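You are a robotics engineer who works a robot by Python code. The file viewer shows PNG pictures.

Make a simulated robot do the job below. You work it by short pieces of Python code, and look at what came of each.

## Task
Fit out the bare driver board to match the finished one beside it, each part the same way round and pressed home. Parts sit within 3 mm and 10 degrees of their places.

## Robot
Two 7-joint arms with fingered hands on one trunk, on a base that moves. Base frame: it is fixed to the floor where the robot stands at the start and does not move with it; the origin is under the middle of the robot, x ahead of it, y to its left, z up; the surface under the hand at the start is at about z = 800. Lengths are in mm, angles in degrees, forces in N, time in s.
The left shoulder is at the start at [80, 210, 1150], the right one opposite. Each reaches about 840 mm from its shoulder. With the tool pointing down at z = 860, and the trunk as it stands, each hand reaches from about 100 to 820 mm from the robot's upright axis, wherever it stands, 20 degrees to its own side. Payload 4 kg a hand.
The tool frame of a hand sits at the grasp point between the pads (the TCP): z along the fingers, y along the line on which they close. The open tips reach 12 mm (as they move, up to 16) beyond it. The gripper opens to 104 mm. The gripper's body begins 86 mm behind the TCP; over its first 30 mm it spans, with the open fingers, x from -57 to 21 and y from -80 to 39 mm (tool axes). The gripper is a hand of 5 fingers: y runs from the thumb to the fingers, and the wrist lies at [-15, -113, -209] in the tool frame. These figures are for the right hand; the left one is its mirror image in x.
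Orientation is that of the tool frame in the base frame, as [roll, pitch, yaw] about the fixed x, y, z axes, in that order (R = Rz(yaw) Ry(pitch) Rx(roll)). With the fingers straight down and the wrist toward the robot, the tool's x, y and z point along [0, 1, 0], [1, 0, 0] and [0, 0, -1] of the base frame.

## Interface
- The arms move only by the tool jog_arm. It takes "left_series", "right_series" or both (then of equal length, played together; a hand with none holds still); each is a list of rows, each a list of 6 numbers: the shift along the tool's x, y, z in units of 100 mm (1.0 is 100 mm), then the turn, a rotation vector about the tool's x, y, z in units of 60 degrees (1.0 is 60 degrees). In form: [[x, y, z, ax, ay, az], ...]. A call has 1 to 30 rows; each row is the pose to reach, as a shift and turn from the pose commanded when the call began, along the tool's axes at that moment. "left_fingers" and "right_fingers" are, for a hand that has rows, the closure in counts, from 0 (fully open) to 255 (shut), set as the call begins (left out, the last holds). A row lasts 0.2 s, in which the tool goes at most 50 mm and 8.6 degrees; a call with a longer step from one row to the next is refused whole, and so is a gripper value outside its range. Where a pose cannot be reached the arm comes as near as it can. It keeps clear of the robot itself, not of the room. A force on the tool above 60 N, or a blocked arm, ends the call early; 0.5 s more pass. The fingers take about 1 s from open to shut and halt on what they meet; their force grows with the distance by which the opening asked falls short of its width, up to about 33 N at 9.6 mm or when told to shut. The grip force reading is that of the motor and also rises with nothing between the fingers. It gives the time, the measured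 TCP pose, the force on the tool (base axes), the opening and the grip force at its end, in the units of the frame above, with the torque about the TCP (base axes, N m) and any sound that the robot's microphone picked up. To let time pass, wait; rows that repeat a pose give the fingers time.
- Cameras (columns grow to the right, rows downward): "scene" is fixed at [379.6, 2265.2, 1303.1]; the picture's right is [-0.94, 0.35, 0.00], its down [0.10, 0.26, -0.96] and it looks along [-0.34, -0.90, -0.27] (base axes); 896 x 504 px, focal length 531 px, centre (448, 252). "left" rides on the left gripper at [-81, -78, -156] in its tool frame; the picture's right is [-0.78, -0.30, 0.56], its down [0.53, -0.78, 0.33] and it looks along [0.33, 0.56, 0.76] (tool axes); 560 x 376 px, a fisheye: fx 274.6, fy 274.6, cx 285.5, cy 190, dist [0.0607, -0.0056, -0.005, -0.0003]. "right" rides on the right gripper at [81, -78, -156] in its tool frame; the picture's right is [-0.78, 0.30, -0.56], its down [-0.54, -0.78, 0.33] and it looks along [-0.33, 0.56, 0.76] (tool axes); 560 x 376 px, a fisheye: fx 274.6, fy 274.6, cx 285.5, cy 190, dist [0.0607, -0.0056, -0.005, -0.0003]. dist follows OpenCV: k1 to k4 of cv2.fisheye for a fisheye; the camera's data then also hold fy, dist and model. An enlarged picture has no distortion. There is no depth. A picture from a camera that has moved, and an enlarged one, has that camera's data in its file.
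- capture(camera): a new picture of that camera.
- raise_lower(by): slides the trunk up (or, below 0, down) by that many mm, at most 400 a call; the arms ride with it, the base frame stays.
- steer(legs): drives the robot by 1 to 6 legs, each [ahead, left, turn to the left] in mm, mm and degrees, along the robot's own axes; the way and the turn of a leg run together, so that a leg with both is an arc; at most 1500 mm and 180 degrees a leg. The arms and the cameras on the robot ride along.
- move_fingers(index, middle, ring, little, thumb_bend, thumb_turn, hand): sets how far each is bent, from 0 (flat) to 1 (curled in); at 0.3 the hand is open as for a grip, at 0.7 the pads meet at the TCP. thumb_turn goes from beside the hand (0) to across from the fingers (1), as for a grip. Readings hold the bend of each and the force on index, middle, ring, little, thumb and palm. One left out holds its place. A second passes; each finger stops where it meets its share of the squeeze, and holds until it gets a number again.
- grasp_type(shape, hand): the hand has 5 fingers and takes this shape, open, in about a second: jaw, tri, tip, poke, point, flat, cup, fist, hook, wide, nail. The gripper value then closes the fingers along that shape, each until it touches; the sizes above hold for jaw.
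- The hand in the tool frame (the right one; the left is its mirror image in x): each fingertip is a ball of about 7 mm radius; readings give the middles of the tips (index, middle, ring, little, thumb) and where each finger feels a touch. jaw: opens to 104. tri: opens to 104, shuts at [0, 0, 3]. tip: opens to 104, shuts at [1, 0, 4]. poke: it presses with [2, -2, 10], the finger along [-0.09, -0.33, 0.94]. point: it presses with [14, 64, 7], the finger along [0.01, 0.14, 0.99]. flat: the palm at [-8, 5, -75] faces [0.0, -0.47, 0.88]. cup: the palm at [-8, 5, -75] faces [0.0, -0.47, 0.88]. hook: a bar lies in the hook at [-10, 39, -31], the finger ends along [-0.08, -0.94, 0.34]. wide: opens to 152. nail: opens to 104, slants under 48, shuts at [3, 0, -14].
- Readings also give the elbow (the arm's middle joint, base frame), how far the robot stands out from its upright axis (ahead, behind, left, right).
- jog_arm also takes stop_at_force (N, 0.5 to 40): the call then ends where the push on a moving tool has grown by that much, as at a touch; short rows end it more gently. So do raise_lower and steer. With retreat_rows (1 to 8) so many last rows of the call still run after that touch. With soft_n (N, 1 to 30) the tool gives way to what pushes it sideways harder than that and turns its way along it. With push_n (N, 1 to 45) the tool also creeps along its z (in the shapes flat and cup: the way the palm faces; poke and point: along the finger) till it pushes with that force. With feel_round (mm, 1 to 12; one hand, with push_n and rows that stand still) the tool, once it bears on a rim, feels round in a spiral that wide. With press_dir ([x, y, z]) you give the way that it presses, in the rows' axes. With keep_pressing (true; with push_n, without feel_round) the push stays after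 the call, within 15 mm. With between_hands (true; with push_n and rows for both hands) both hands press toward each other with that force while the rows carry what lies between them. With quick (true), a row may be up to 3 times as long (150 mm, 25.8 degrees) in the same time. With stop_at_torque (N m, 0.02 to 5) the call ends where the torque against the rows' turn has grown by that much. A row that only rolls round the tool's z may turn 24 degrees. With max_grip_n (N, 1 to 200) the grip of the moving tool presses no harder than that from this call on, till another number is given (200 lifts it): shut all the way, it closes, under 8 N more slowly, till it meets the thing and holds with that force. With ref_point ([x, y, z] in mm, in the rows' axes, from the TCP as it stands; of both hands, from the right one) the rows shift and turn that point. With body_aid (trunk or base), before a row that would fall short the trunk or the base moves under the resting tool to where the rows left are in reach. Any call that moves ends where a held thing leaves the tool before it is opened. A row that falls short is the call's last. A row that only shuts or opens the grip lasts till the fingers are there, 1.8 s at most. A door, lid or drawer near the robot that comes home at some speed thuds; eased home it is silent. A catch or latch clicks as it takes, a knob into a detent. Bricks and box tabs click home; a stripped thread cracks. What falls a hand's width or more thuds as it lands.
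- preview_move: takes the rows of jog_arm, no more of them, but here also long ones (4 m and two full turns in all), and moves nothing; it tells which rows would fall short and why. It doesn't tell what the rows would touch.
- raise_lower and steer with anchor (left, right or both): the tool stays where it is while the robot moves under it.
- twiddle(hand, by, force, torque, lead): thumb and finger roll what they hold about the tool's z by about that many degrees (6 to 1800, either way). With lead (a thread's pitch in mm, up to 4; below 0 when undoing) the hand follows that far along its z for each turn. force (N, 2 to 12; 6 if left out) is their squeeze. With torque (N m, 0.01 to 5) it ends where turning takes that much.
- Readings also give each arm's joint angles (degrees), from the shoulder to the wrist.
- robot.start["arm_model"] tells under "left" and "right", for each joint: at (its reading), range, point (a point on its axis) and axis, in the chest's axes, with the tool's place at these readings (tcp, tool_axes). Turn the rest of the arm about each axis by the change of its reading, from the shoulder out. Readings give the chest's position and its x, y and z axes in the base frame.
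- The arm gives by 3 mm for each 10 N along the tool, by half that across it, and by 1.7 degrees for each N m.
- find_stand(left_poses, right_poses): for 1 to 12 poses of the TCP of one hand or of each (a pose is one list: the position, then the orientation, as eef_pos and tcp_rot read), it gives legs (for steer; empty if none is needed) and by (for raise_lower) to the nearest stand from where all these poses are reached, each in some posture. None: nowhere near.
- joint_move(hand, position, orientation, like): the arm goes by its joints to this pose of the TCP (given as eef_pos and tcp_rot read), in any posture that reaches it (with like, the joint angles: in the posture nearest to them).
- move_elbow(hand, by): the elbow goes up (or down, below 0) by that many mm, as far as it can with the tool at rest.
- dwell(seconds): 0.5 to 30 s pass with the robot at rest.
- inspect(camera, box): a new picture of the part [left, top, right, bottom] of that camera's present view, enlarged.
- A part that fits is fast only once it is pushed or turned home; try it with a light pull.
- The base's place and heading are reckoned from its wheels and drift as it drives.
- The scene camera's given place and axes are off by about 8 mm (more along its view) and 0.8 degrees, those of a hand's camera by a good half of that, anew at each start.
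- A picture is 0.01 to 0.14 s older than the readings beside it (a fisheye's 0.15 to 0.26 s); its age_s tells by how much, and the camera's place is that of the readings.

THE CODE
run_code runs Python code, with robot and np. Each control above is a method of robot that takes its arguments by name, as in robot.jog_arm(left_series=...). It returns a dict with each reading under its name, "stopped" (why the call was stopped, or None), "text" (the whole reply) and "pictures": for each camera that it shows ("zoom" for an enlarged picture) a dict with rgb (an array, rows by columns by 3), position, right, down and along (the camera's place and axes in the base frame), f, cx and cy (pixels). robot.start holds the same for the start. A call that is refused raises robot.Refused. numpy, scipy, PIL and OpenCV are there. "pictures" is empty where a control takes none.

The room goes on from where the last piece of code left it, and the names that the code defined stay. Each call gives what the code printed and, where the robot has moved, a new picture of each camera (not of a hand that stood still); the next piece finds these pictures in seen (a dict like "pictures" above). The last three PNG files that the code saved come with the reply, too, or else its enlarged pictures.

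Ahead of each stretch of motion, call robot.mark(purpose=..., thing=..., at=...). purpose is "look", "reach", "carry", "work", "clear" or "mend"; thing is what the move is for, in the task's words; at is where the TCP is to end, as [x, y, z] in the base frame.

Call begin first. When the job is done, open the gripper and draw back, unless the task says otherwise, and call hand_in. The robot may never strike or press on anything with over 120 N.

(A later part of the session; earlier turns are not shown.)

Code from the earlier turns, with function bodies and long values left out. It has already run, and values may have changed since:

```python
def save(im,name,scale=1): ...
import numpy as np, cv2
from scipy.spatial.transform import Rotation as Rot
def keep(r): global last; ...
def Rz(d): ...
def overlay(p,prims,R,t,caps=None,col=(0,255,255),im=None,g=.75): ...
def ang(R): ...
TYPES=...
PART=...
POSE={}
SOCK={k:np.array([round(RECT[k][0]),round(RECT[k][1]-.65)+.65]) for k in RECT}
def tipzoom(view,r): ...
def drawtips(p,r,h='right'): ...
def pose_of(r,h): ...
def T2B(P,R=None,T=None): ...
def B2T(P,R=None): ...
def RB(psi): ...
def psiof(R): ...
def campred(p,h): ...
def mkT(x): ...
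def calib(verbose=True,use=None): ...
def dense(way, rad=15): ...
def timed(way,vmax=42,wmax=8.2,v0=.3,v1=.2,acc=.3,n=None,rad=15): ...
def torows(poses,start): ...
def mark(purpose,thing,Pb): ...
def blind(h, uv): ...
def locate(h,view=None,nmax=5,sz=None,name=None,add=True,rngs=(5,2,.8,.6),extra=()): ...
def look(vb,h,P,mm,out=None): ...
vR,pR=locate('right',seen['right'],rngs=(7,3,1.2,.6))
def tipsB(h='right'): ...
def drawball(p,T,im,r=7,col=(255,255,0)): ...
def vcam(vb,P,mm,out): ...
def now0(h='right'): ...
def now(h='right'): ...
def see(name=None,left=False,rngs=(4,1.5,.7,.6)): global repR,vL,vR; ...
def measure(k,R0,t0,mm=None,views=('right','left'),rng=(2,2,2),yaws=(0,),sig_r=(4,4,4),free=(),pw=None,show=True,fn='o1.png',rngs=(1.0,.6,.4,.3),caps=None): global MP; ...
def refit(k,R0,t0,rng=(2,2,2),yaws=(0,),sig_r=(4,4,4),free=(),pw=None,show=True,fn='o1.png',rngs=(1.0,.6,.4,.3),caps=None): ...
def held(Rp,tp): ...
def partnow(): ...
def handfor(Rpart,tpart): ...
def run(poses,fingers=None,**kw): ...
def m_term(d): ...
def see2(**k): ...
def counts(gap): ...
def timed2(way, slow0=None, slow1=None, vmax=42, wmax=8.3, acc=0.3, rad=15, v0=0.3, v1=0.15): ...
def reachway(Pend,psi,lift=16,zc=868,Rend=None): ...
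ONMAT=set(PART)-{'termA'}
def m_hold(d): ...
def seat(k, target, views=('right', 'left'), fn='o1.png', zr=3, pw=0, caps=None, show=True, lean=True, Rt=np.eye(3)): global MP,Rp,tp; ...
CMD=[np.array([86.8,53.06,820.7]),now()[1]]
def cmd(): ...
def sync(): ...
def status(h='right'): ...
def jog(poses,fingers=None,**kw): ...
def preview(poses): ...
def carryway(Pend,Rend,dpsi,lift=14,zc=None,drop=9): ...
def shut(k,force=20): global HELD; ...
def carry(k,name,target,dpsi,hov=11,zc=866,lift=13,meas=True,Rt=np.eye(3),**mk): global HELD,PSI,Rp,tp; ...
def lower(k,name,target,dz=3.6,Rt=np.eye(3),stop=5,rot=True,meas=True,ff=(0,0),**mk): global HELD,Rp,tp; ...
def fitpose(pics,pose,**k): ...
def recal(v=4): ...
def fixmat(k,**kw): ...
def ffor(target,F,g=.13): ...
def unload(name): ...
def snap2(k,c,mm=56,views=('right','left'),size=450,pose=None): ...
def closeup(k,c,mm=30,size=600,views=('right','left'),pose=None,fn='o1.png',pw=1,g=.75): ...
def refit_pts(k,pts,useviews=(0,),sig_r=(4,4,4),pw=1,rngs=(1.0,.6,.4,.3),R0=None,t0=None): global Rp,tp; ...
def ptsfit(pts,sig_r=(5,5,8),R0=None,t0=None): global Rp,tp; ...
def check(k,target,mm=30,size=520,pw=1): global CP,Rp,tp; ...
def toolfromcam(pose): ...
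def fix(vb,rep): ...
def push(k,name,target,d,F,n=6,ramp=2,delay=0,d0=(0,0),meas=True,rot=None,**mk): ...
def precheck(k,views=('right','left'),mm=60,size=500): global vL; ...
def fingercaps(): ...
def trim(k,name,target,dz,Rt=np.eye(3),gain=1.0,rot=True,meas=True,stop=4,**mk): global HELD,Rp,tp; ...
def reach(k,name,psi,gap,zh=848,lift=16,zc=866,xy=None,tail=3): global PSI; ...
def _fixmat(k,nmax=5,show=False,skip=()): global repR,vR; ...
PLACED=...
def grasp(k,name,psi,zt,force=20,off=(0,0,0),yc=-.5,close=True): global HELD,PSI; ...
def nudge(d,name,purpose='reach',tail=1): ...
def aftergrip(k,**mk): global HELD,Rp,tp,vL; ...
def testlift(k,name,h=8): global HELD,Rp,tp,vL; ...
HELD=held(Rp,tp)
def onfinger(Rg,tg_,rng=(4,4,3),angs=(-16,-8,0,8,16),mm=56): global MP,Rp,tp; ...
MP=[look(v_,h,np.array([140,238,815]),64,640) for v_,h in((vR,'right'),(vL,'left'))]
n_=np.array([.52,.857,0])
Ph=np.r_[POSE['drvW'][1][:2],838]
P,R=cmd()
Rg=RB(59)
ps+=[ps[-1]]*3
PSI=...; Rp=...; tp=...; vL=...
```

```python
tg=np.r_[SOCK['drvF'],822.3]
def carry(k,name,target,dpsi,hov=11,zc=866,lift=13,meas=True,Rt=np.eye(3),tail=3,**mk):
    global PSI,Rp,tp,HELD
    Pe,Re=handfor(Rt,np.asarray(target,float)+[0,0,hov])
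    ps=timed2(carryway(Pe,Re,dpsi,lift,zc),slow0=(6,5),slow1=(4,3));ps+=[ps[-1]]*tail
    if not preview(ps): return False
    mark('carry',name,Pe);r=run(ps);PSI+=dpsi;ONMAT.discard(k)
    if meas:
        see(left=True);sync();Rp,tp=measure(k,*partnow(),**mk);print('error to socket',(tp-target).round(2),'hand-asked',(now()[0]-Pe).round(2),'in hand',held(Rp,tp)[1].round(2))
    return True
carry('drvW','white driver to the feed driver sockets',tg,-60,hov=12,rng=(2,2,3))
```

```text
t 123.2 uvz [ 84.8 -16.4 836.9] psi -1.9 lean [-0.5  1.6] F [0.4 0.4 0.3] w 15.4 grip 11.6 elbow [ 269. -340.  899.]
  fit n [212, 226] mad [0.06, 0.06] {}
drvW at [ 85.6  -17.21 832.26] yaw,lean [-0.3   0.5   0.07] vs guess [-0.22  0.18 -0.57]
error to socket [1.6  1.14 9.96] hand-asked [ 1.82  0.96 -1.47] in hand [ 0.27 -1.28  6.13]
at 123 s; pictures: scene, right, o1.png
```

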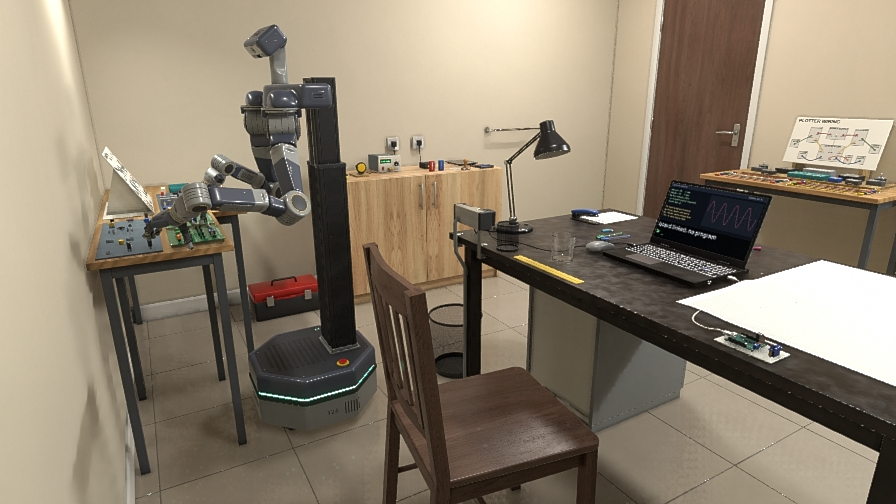

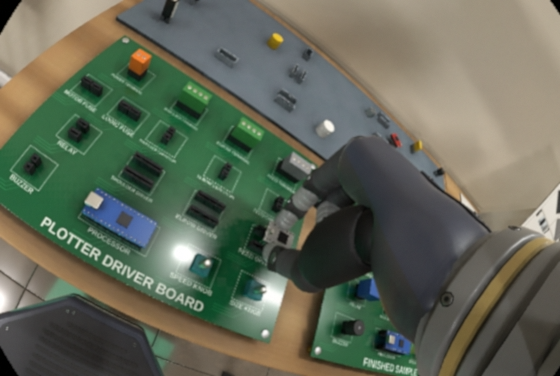

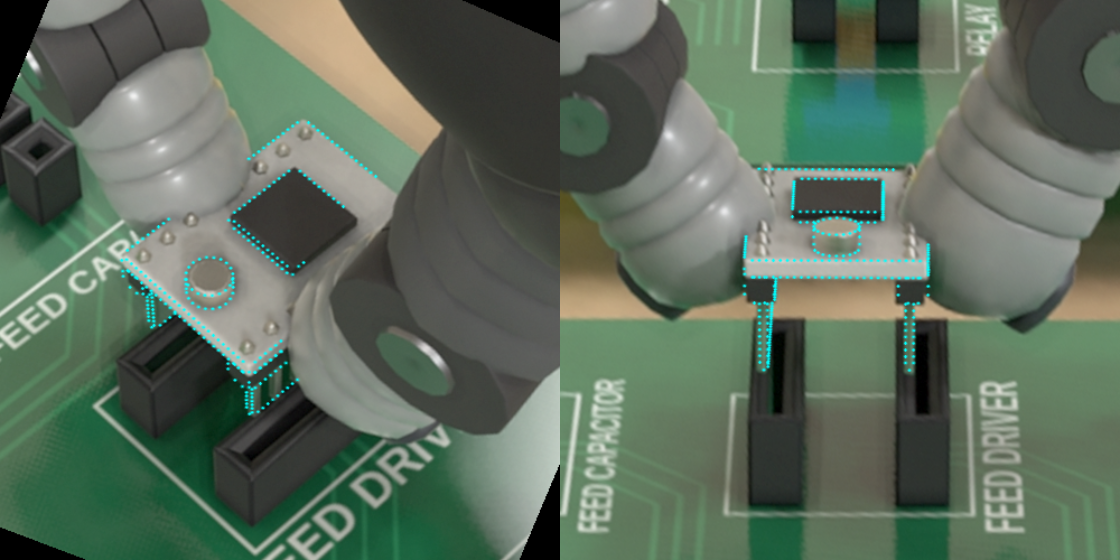

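```python
trim('drvW','white driver to the feed driver sockets',tg,8.6,gain=.9)
```

```text
t 124.4 uvz [ 83.4 -17.3 838.2] psi -1.3 lean [0.5 1.9] F [ 0.4 -0.3  0.6] w 15.0 grip 12.5 elbow [ 269. -337.  899.]
  fit n [201, 230] mad [0.06, 0.05] {}
drvW at [ 83.68 -17.94 831.64] yaw,lean [-1.91  0.8   1.5 ] vs guess [-1.07  0.75 -0.06]
error to socket [-0.32  0.41  9.34] hand-asked [ 0.56 -0.46  0.8 ] asked move [-1.49 -1.03 -1.35] in hand [ 1.37 -0.55  6.21]
at 124 s; pictures: scene, o1.png
```

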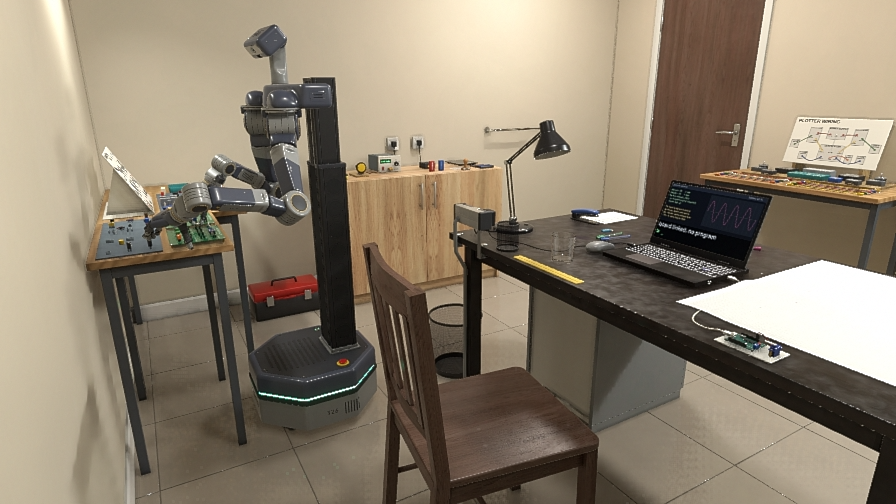

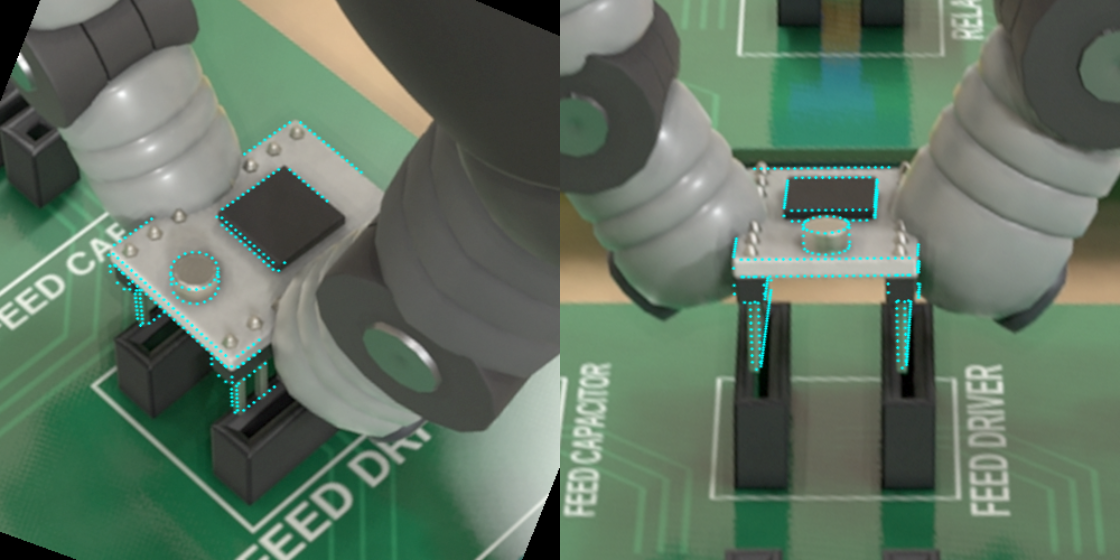

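```python
sync();push('drvW','press the white driver into the feed driver sockets',tg,(0,-.3),6,n=7,d0=(.35,-.2),rot=(0,0,1.5),zr=4.5)
```

```text
t 126.0 uvz [ 84.5 -17.7 832.7] psi 0.2 lean [0.3 1.7] F [-1.1  0.1  4.6] w 15.6 grip 11.9 elbow [ 276. -338.  899.]
mean F [-0.   0.   3.6]
hand moved [-0.43 -0.35 -6.17] asked [ 0.35 -0.5   0.  ]
  fit n [213, 232] mad [0.09, 0.06] {}
SEAT drvW error [-0.06  0.15  5.75] yaw,lean [-0.4 -1.2  1.4]
at 126 s; pictures: scene, right, o1.png
```

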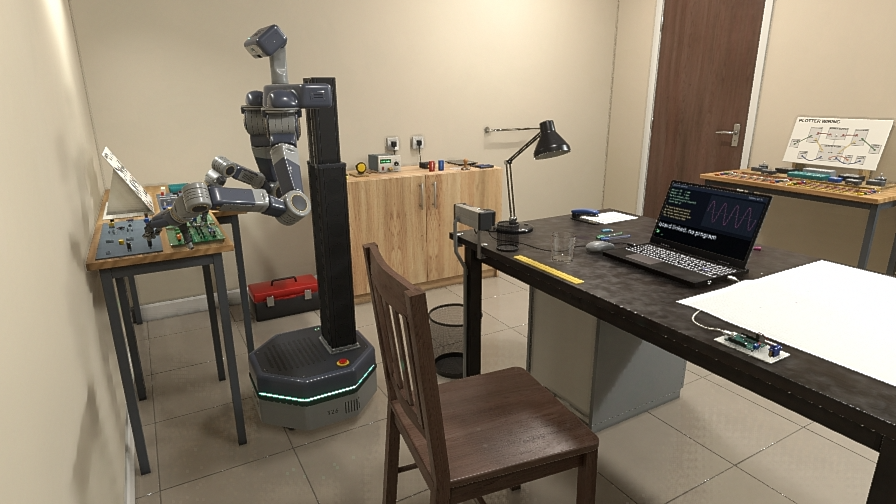

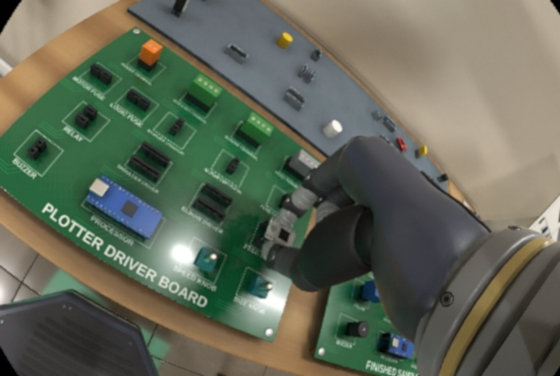

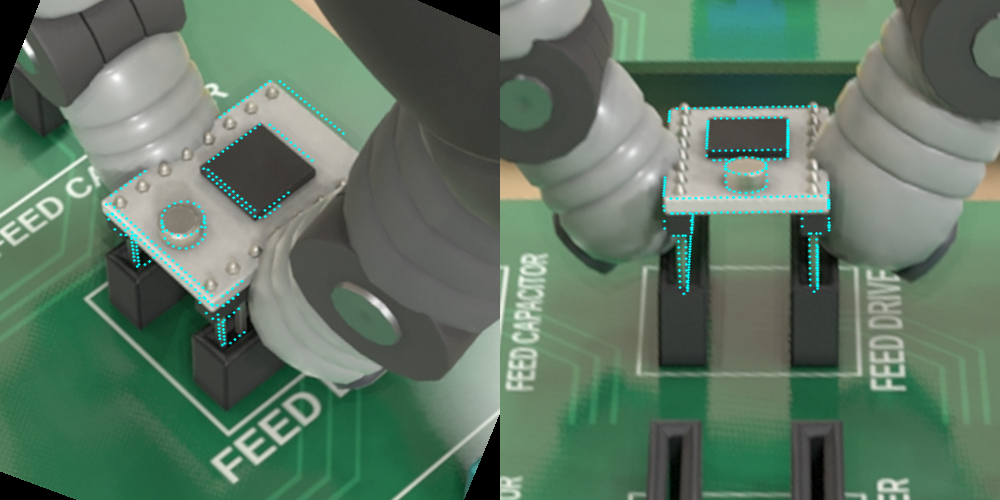

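```python
def topready(k,name,target,gap,ztop,xy=None,psi=None,single=True):
    # let go, rise, shut the fingers, and hover with the index tip over the part
    global PSI
    psi=PSI if psi is None else psi;Rg=RB(psi);P,R=now();F=max(0,last['right_force'][2]);xy=np.asarray(target[:2] if xy is None else xy,float)
    Ph=np.r_[xy,ztop+12+4.5]-Rg@[.8,6.8 if single else -.5,0];mark('work',name,Ph-[0,0,4.5])
    A=np.r_[P[:2],P[2]+1];ps=[(A,CMD[1])]+timed2([(A,CMD[1]),(np.r_[P[:2],Ph[2]-4],CMD[1],3),(Ph+[0,0,2],Rg)],vmax=9,acc=.6,v0=.6,v1=.8)
    r=jog(ps,counts(gap));PSI=psi
    r=jog([(Ph+[0,0,.7],Rg)]+[(Ph,Rg)]*3,255,max_grip_n=8)
    see2(left=True);sync();print('hand-asked',(now()[0]-Ph).round(2),'index',tipsB()[0].round(1))
def showpress(k,target,mm=50):
    global MP,Rp,tp
    MP=[look(v_,h,np.asarray(target)+[0,0,10],mm,mm*10) for v_,h in((vR,'right'),(vL,'left'))]
    Rp,tp=refit(k,np.eye(3),np.asarray(target)+[0,0,6],rng=(1.6,1.2,2),yaws=[(0,a,0) for a in (-15,-10,-5,0,5,10,15)]+[(a,0,0) for a in (-10,-5,5,10)],sig_r=(5,5,3),show=False);print('error',(tp-target).round(2))
    mod,d=TYPES[PART[k][0]];ims=[]
    for p in MP: im=overlay(p,mod(d),Rp,tp,fingercaps());drawball(p,tipsB()[0],im,6.5);ims.append(im)
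    save(np.hstack(ims),'o1.png')
topready('drvW','press the white driver into the feed driver sockets',tg,22,834.5,xy=SOCK['drvF']+[.5,0]);showpress('drvW',tg)
```

```text
t 127.5 uvz [ 85.4 -24.3 852.6] psi -0.0 lean [0.1 0.2] F [-0.6 -0.6  0.8] w 19.0 grip 0.0 elbow [ 257. -333.  895.]
t 128.8 uvz [ 84.3 -26.3 851. ] psi -0.0 lean [0.1 0.2] F [-0.2  0.8 -0.5] w 0.1 grip 7.6 elbow [ 258. -336.  897.]
hand-asked [-1.8   0.23  0.51] index [ 81.5 -22.9 847.9]
  fit n [168, 110] mad [0.12, 0.09] {}
drvW at [ 81.63 -18.5  827.39] yaw,lean [ 0.05 12.74  0.16] vs guess [-2.37 -0.15 -0.91]
error [-2.37 -0.15  5.09]
at 129 s; pictures: scene, right, o1.png
```

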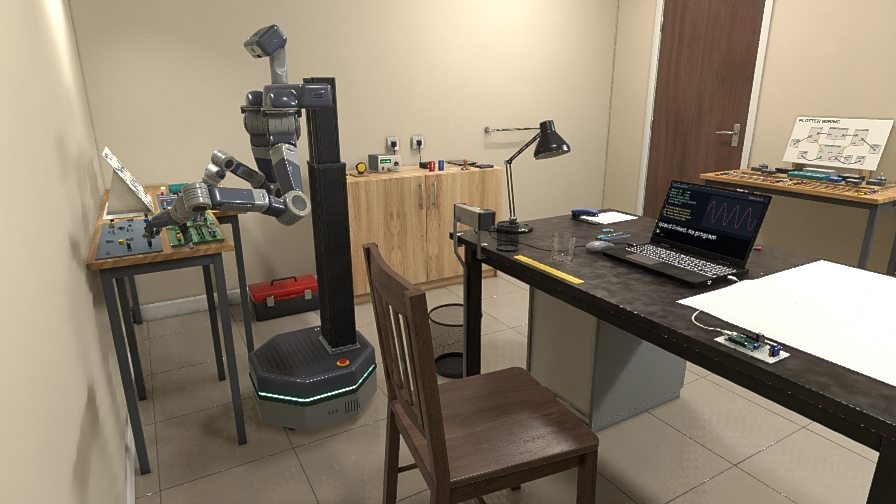

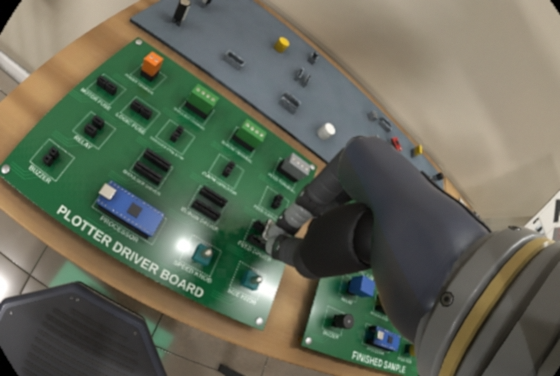

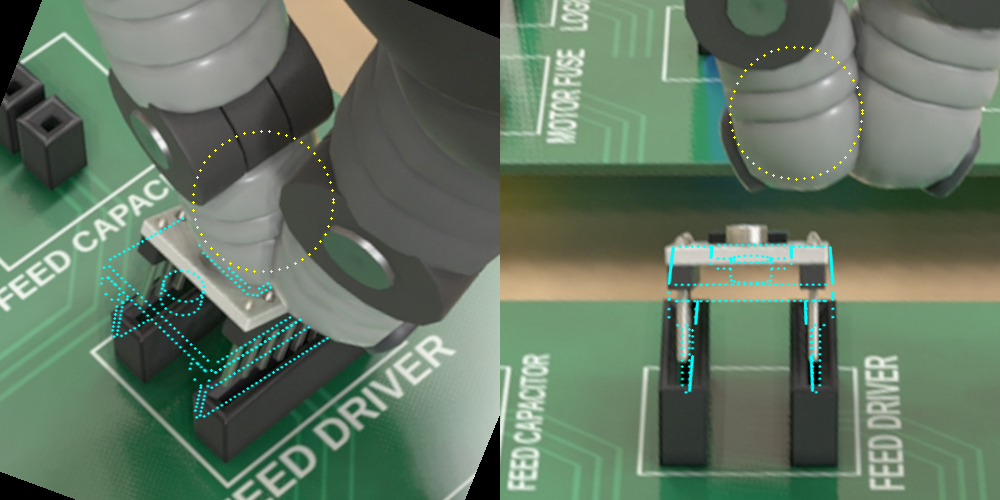

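```python
r=keep(robot.dwell(seconds=0.5));see2(left=True);sync();print(last['right_fingertips'][0],last['right_fingertips'][4])
MP=[look(v_,h,tg+[0,0,12],50,560) for v_,h in((vR,'right'),(vL,'left'))]
Rp,tp=refit('drvW',np.eye(3),tg+[2,0,6.5],rng=(3,.8,2),yaws=[(0,a,0) for a in (15,19,23,27,31)],sig_r=(3,5,3),show=False);print('error',(tp-tg).round(2))
for x in (-9.3,9.3): print(x,(Rp@[x,0,-7]+tp-[tg[0],tg[1],822.1]).round(2))
mod,d=TYPES['drv'];ims=[]
for p in MP: im=overlay(p,mod(d),Rp,tp,fingercaps());drawball(p,tipsB()[0],im,6.5);drawball(p,tipsB()[4],im,7.3);ims.append(im)
save(np.hstack(ims),'o1.png');print(tipsB()[[0,4]].round(1))
```

```text
[1.9, 3.6, 4.0] [-0.8, -4.7, 3.0]
  fit n [132, 131] mad [0.07, 0.09] {}
drvW at [ 85.94 -18.3  827.78] yaw,lean [-1.02 21.06  0.91] vs guess [-0.06  0.05 -1.02]
error [1.94 0.05 5.48]
-9.3 [-9.26  0.09  2.49]
9.3 [ 8.1  -0.22 -4.19]
[[ 81.6 -21.3 847.5]
 [ 84.3 -29.6 848.5]]
at 130 s; pictures: scene, o1.png
```

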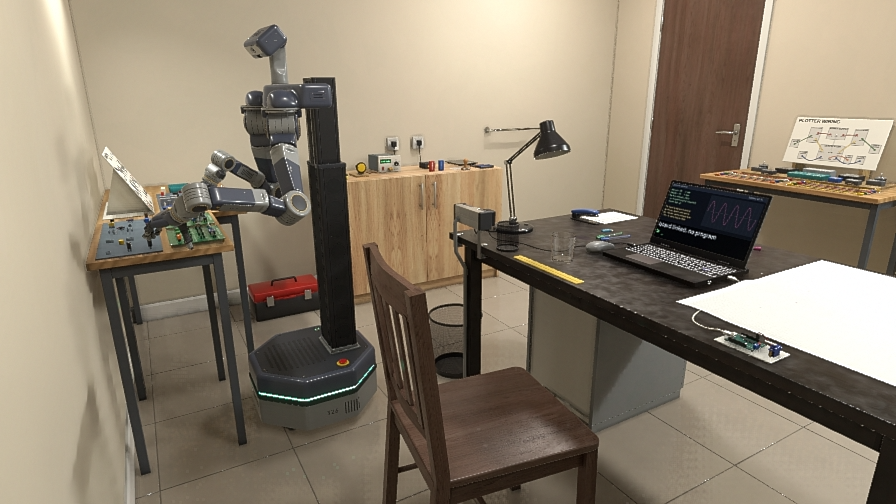

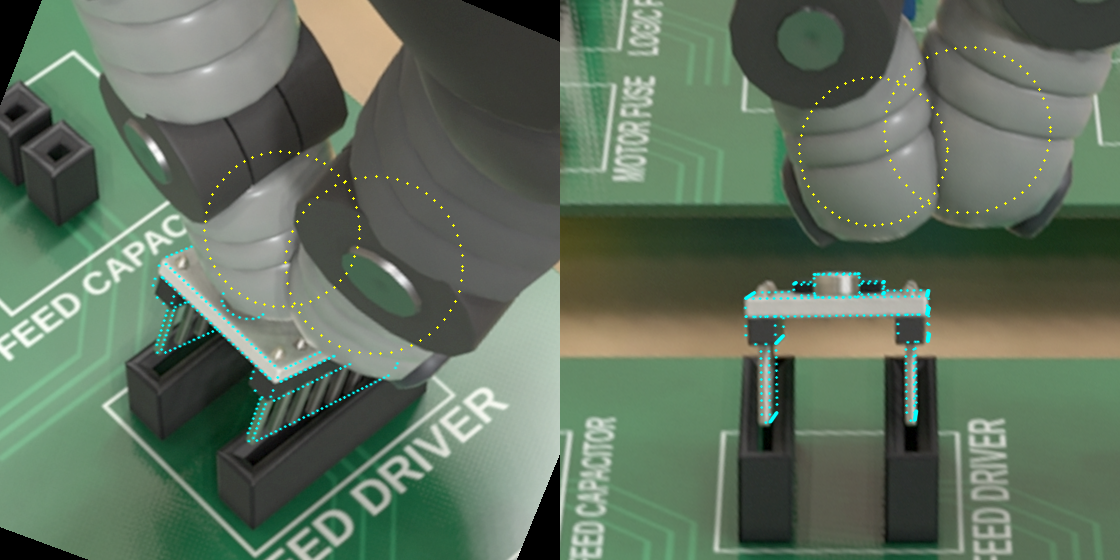

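```python
P,R=cmd();Pe=np.array([84.5,-18.2,848.5]);mark('work','press the white driver into the feed driver sockets',Pe-[0,0,5])
r=jog([(P+(Pe-P)*[.6,.6,.2],R),(P+(Pe-P)*[1,1,.6],R),(Pe,R)])
push('drvW','press the white driver into the feed driver sockets',tg,(-2.2,0),4.5,n=9,ramp=4,delay=1,meas=False)
see2(left=True);print(now()[0].round(2))
def sidepress(k,target,zr=(5,2.5),angs=(-10,-5,0,5,10,15,20),mm=50):
    global MP,Rp,tp
    MP=[look(v_,h,np.asarray(target)+[0,0,6],mm,mm*10) for v_,h in((vR,'right'),(vL,'left'))]
    Rp,tp=refit(k,np.eye(3),np.asarray(target)+[0,0,zr[0]],rng=(2,.8,zr[1]),yaws=[(0,a,0) for a in angs],sig_r=(3,5,3));print('error',(tp-target).round(2))
sidepress('drvW',tg)
```

```text
t 130.5 uvz [ 84.9 -18.8 848.8] psi -0.0 lean [0.1 0.1] F [ 0.2 -0.5  0.1] w 0.1 grip 8.1 elbow [ 256. -336.  896.]
t 132.8 uvz [ 84.2 -18.7 844.7] psi -0.1 lean [-0.   0.3] F [1.  1.4 5.3] w 0.1 grip 7.7 elbow [ 260. -336.  897.]
mean F [ 0.9 -0.1  4.7]
[ 83.68 -19.32 843.68]
  fit n [170, 204] mad [0.08, 0.08] {}
drvW at [ 82.97 -18.02 827.52] yaw,lean [0.36 1.78 0.3 ] vs guess [-1.03  0.33  0.22]
error [-1.03  0.33  5.22]
at 133 s; pictures: scene, right, o1.png
```

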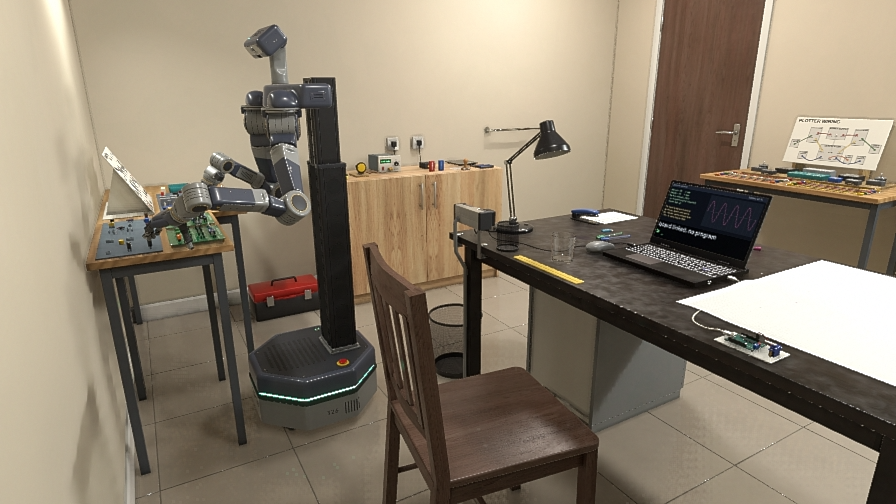

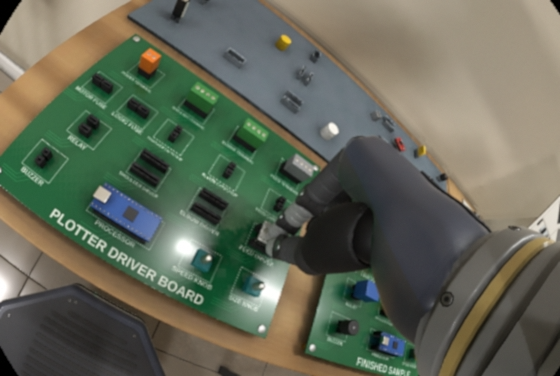

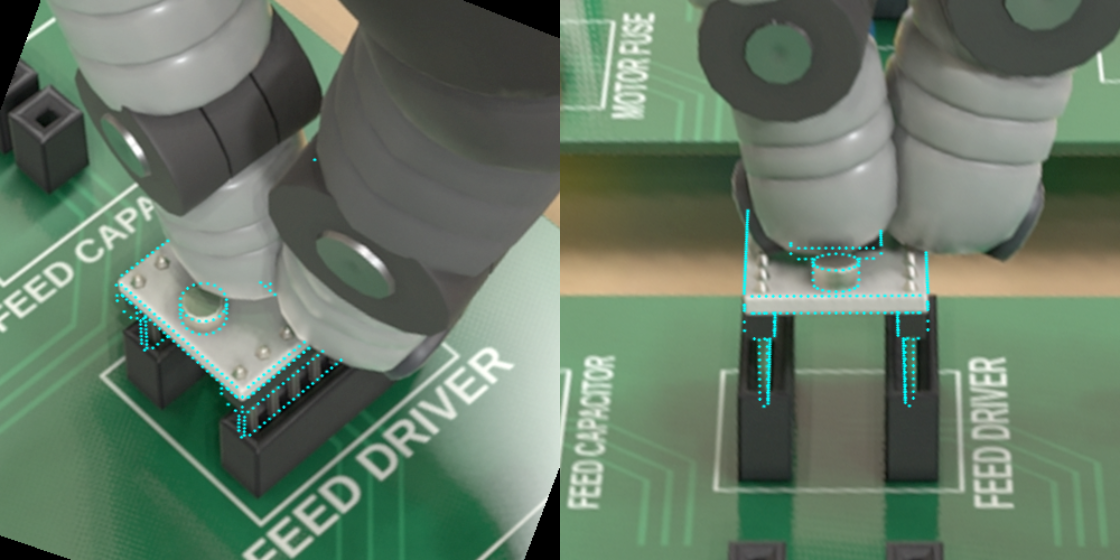

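```python
push('drvW','press the white driver into the feed driver sockets',tg,(1.4,-.6),20,n=12,ramp=3,zr=3.5)
```

```text
t 135.4 uvz [ 83.8 -17.8 835.9] psi -0.1 lean [-0.3  0.9] F [ 0.7  1.3 20.5] w 0.1 grip 7.9 elbow [ 266. -337.  898.]
   !! ['heard: snap']
mean F [ 1.2  1.1 18.3]
hand moved [ 0.29  0.79 -6.54] asked [ 1.4 -0.6  0. ]
  fit n [160, 171] mad [0.07, 0.09] {}
SEAT drvW error [-0.14  0.04  0.11] yaw,lean [ 0.4 -3.6  1.2]
at 135 s; pictures: scene, right, o1.png
```

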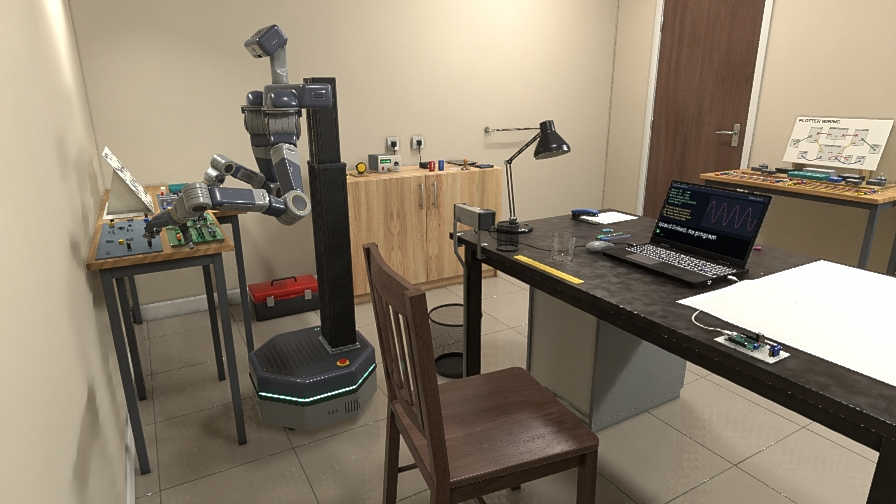

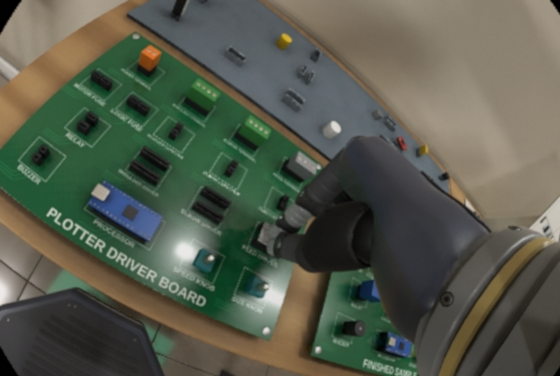

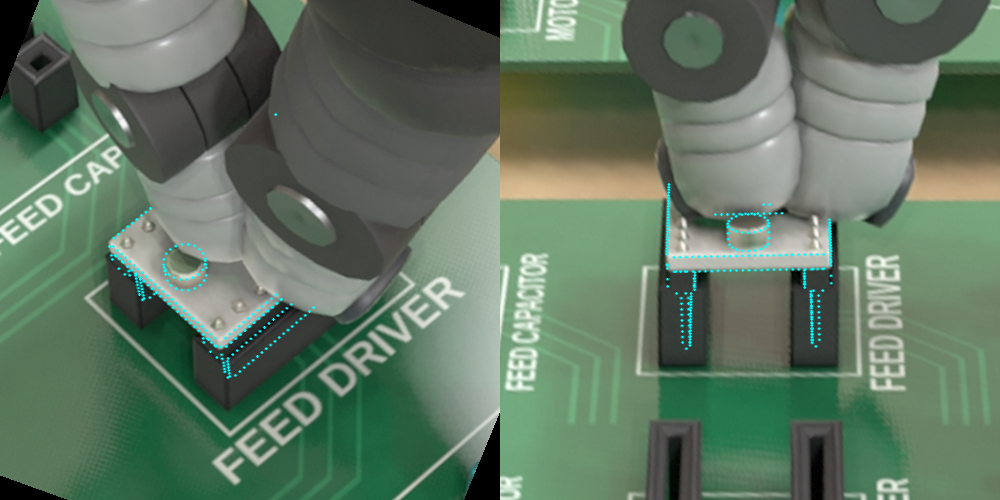

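```python
PLACED['drvW']=(np.eye(3),np.r_[SOCK['drvF'],822.3])
unload('white driver');psi=ang(POSE['drvR'][0])[0]-90;offR=RB(psi)@[1.5,-.8,0]
reach('drvR','red driver',psi,26,zh=835,xy=(POSE['drvR'][1]+offR+RB(psi)@[0,.5,0])[:2])
```

```text
unload [ 0.4  0.5 10.2]
t 136.1 uvz [ 85.4 -20.8 839.1] psi 0.1 lean [0.3 0. ] F [-0.2  0.  -0.8] w 0.1 grip 6.8 elbow [ 263. -338.  898.]
t 139.8 uvz [240.8 232.  838.1] psi 44.8 lean [-0.2 -0.2] F [0.2 0.4 0.2] w 23.6 grip 0.1 elbow [178. -91. 985.]
mat fix [ 0.02 -0.37  0.82  0.   -0.01  0.  ] [('drvR', 0.02), ('knobW', 0.02), ('fuseR', 0.07), ('hsB', 0.04)]
hand - asked [ 0.59 -0.09  1.97]
at 140 s; pictures: scene, right, o1.png
```

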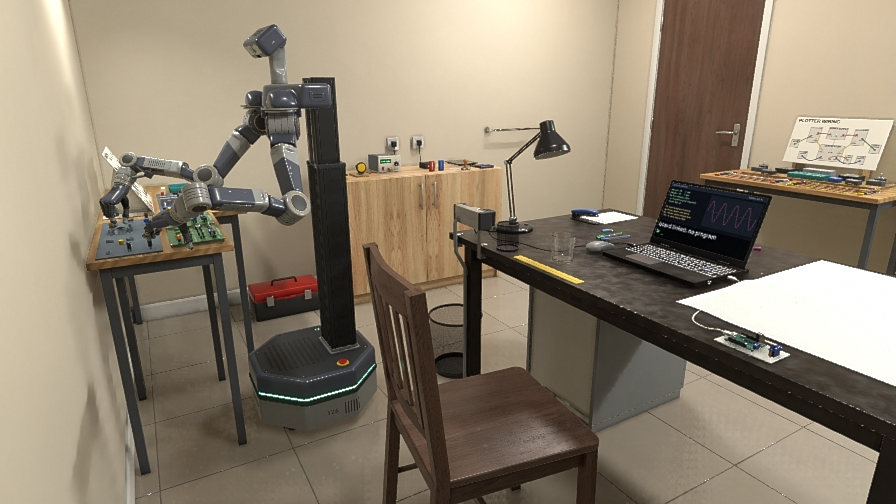

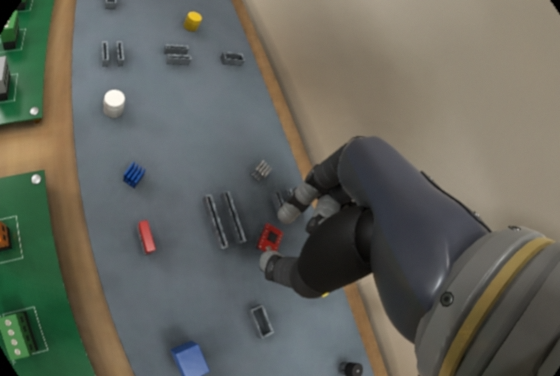

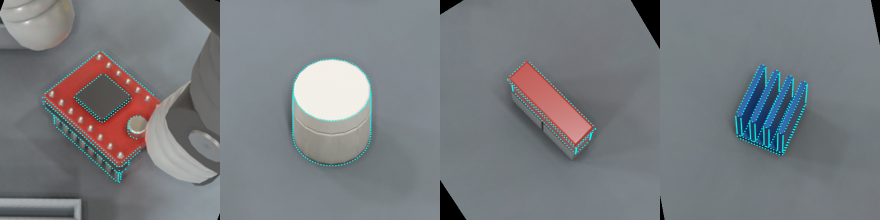

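```python
def grasp(k,name,psi,zt,force=20,off=(0,0,0),yc=-.5,close=True,gap=None):
    global HELD,PSI
    R=RB(psi);tgt=np.r_[POSE[k][1][:2],zt]-R@[0,yc,0]+off
    mark('reach',name,tgt);P0,R0=cmd();mid=np.r_[tgt[:2],P0[2]-min(5,(P0[2]-zt)/2)]
    ps=timed2([(P0,R0),(mid,R,2),(tgt,R)],vmax=12 if close else 7,acc=.45,v0=.5,v1=.25);r=jog(ps+([] if close else [ps[-1]]*2),None if gap is None else counts(gap));PSI=psi
    if r['stopped'] or np.linalg.norm(last['right_force'])>3.5 or max(last['right_finger forces'])>1.5: print('CONTACT while lowering',last['right_finger forces']);return False
    return shut(k,force) if close else True
if grasp('drvR','red driver',PSI,821.3,off=offR,close=False,gap=30): precheck('drvR',mm=56)
```

```text
t 141.1 uvz [240.2 233.1 820.3] psi 44.8 lean [0.1 0.2] F [-0.5  0.6 -0.1] w 30.9 grip 0.1 elbow [177. -99. 980.]
mat fix [-0.21  0.04 -0.37 -0.02  0.03  0.07] [('drvR', 0.03), ('knobW', 0.04), ('fuseR', 0.16), ('hsB', 0.05)]
hand-asked [ 0.01 -0.13 -0.92] tips z [816.  817.4]
at 141 s; pictures: scene, right, o1.png
```

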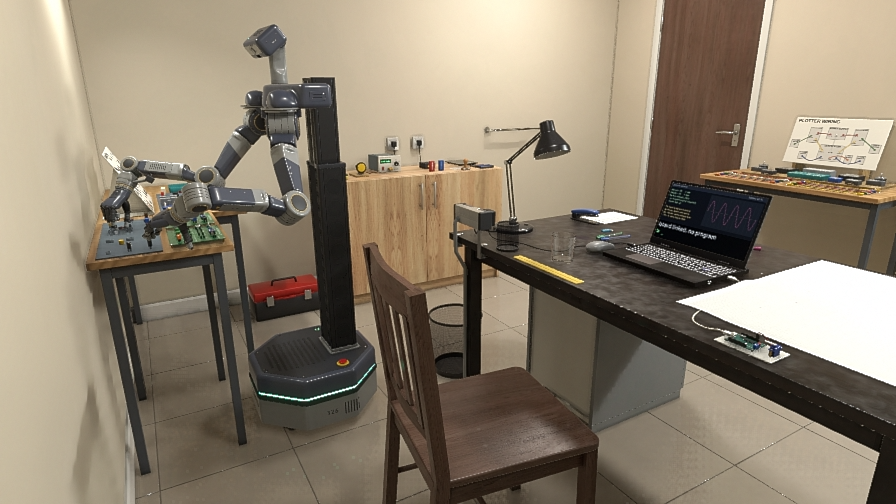

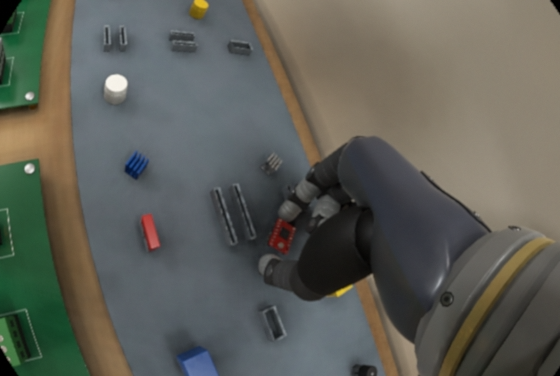

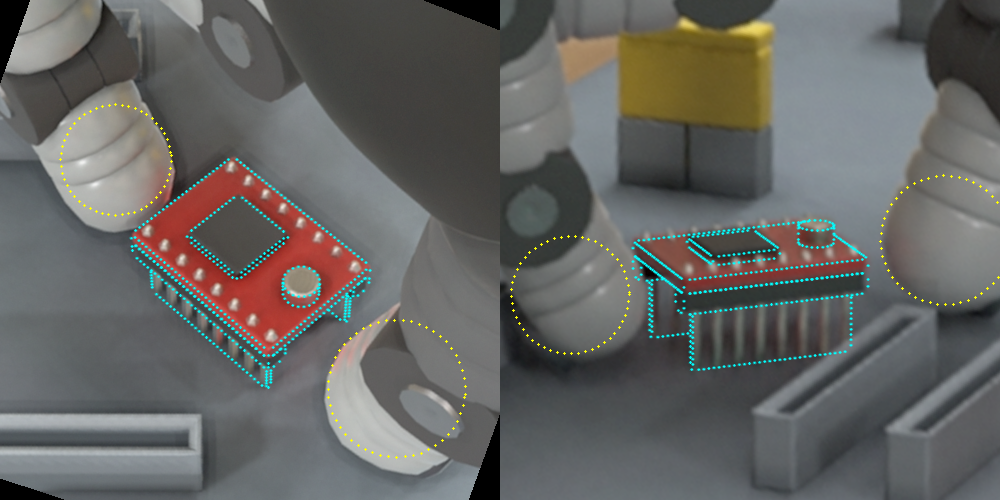

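```python
nudge(RB(PSI)@[-.6,.8,-.8],'red driver',tail=2);_fixmat('drvR');print(now()[0].round(2))
if 820.7<now()[0][2]<822.1 and shut('drvR',12): aftergrip('drvR')
```

```text
t 142.2 uvz [239.1 233.1 820.7] psi 44.7 lean [-0.1  0.1] F [ 0.2 -2.9 -0. ] w 29.6 grip 0.0 elbow [181. -94. 980.]
mat fix [-0.63  1.56 -0.09 -0.01  0.04  0.02] [('drvR', 0.03), ('knobW', 0.06), ('fuseR', 0.1), ('hsB', 0.0)]
[239.17 233.24 820.37]
at 142 s; pictures: scene, 1006_zoom.png, 1007_zoom.png, 1008_zoom.png
```

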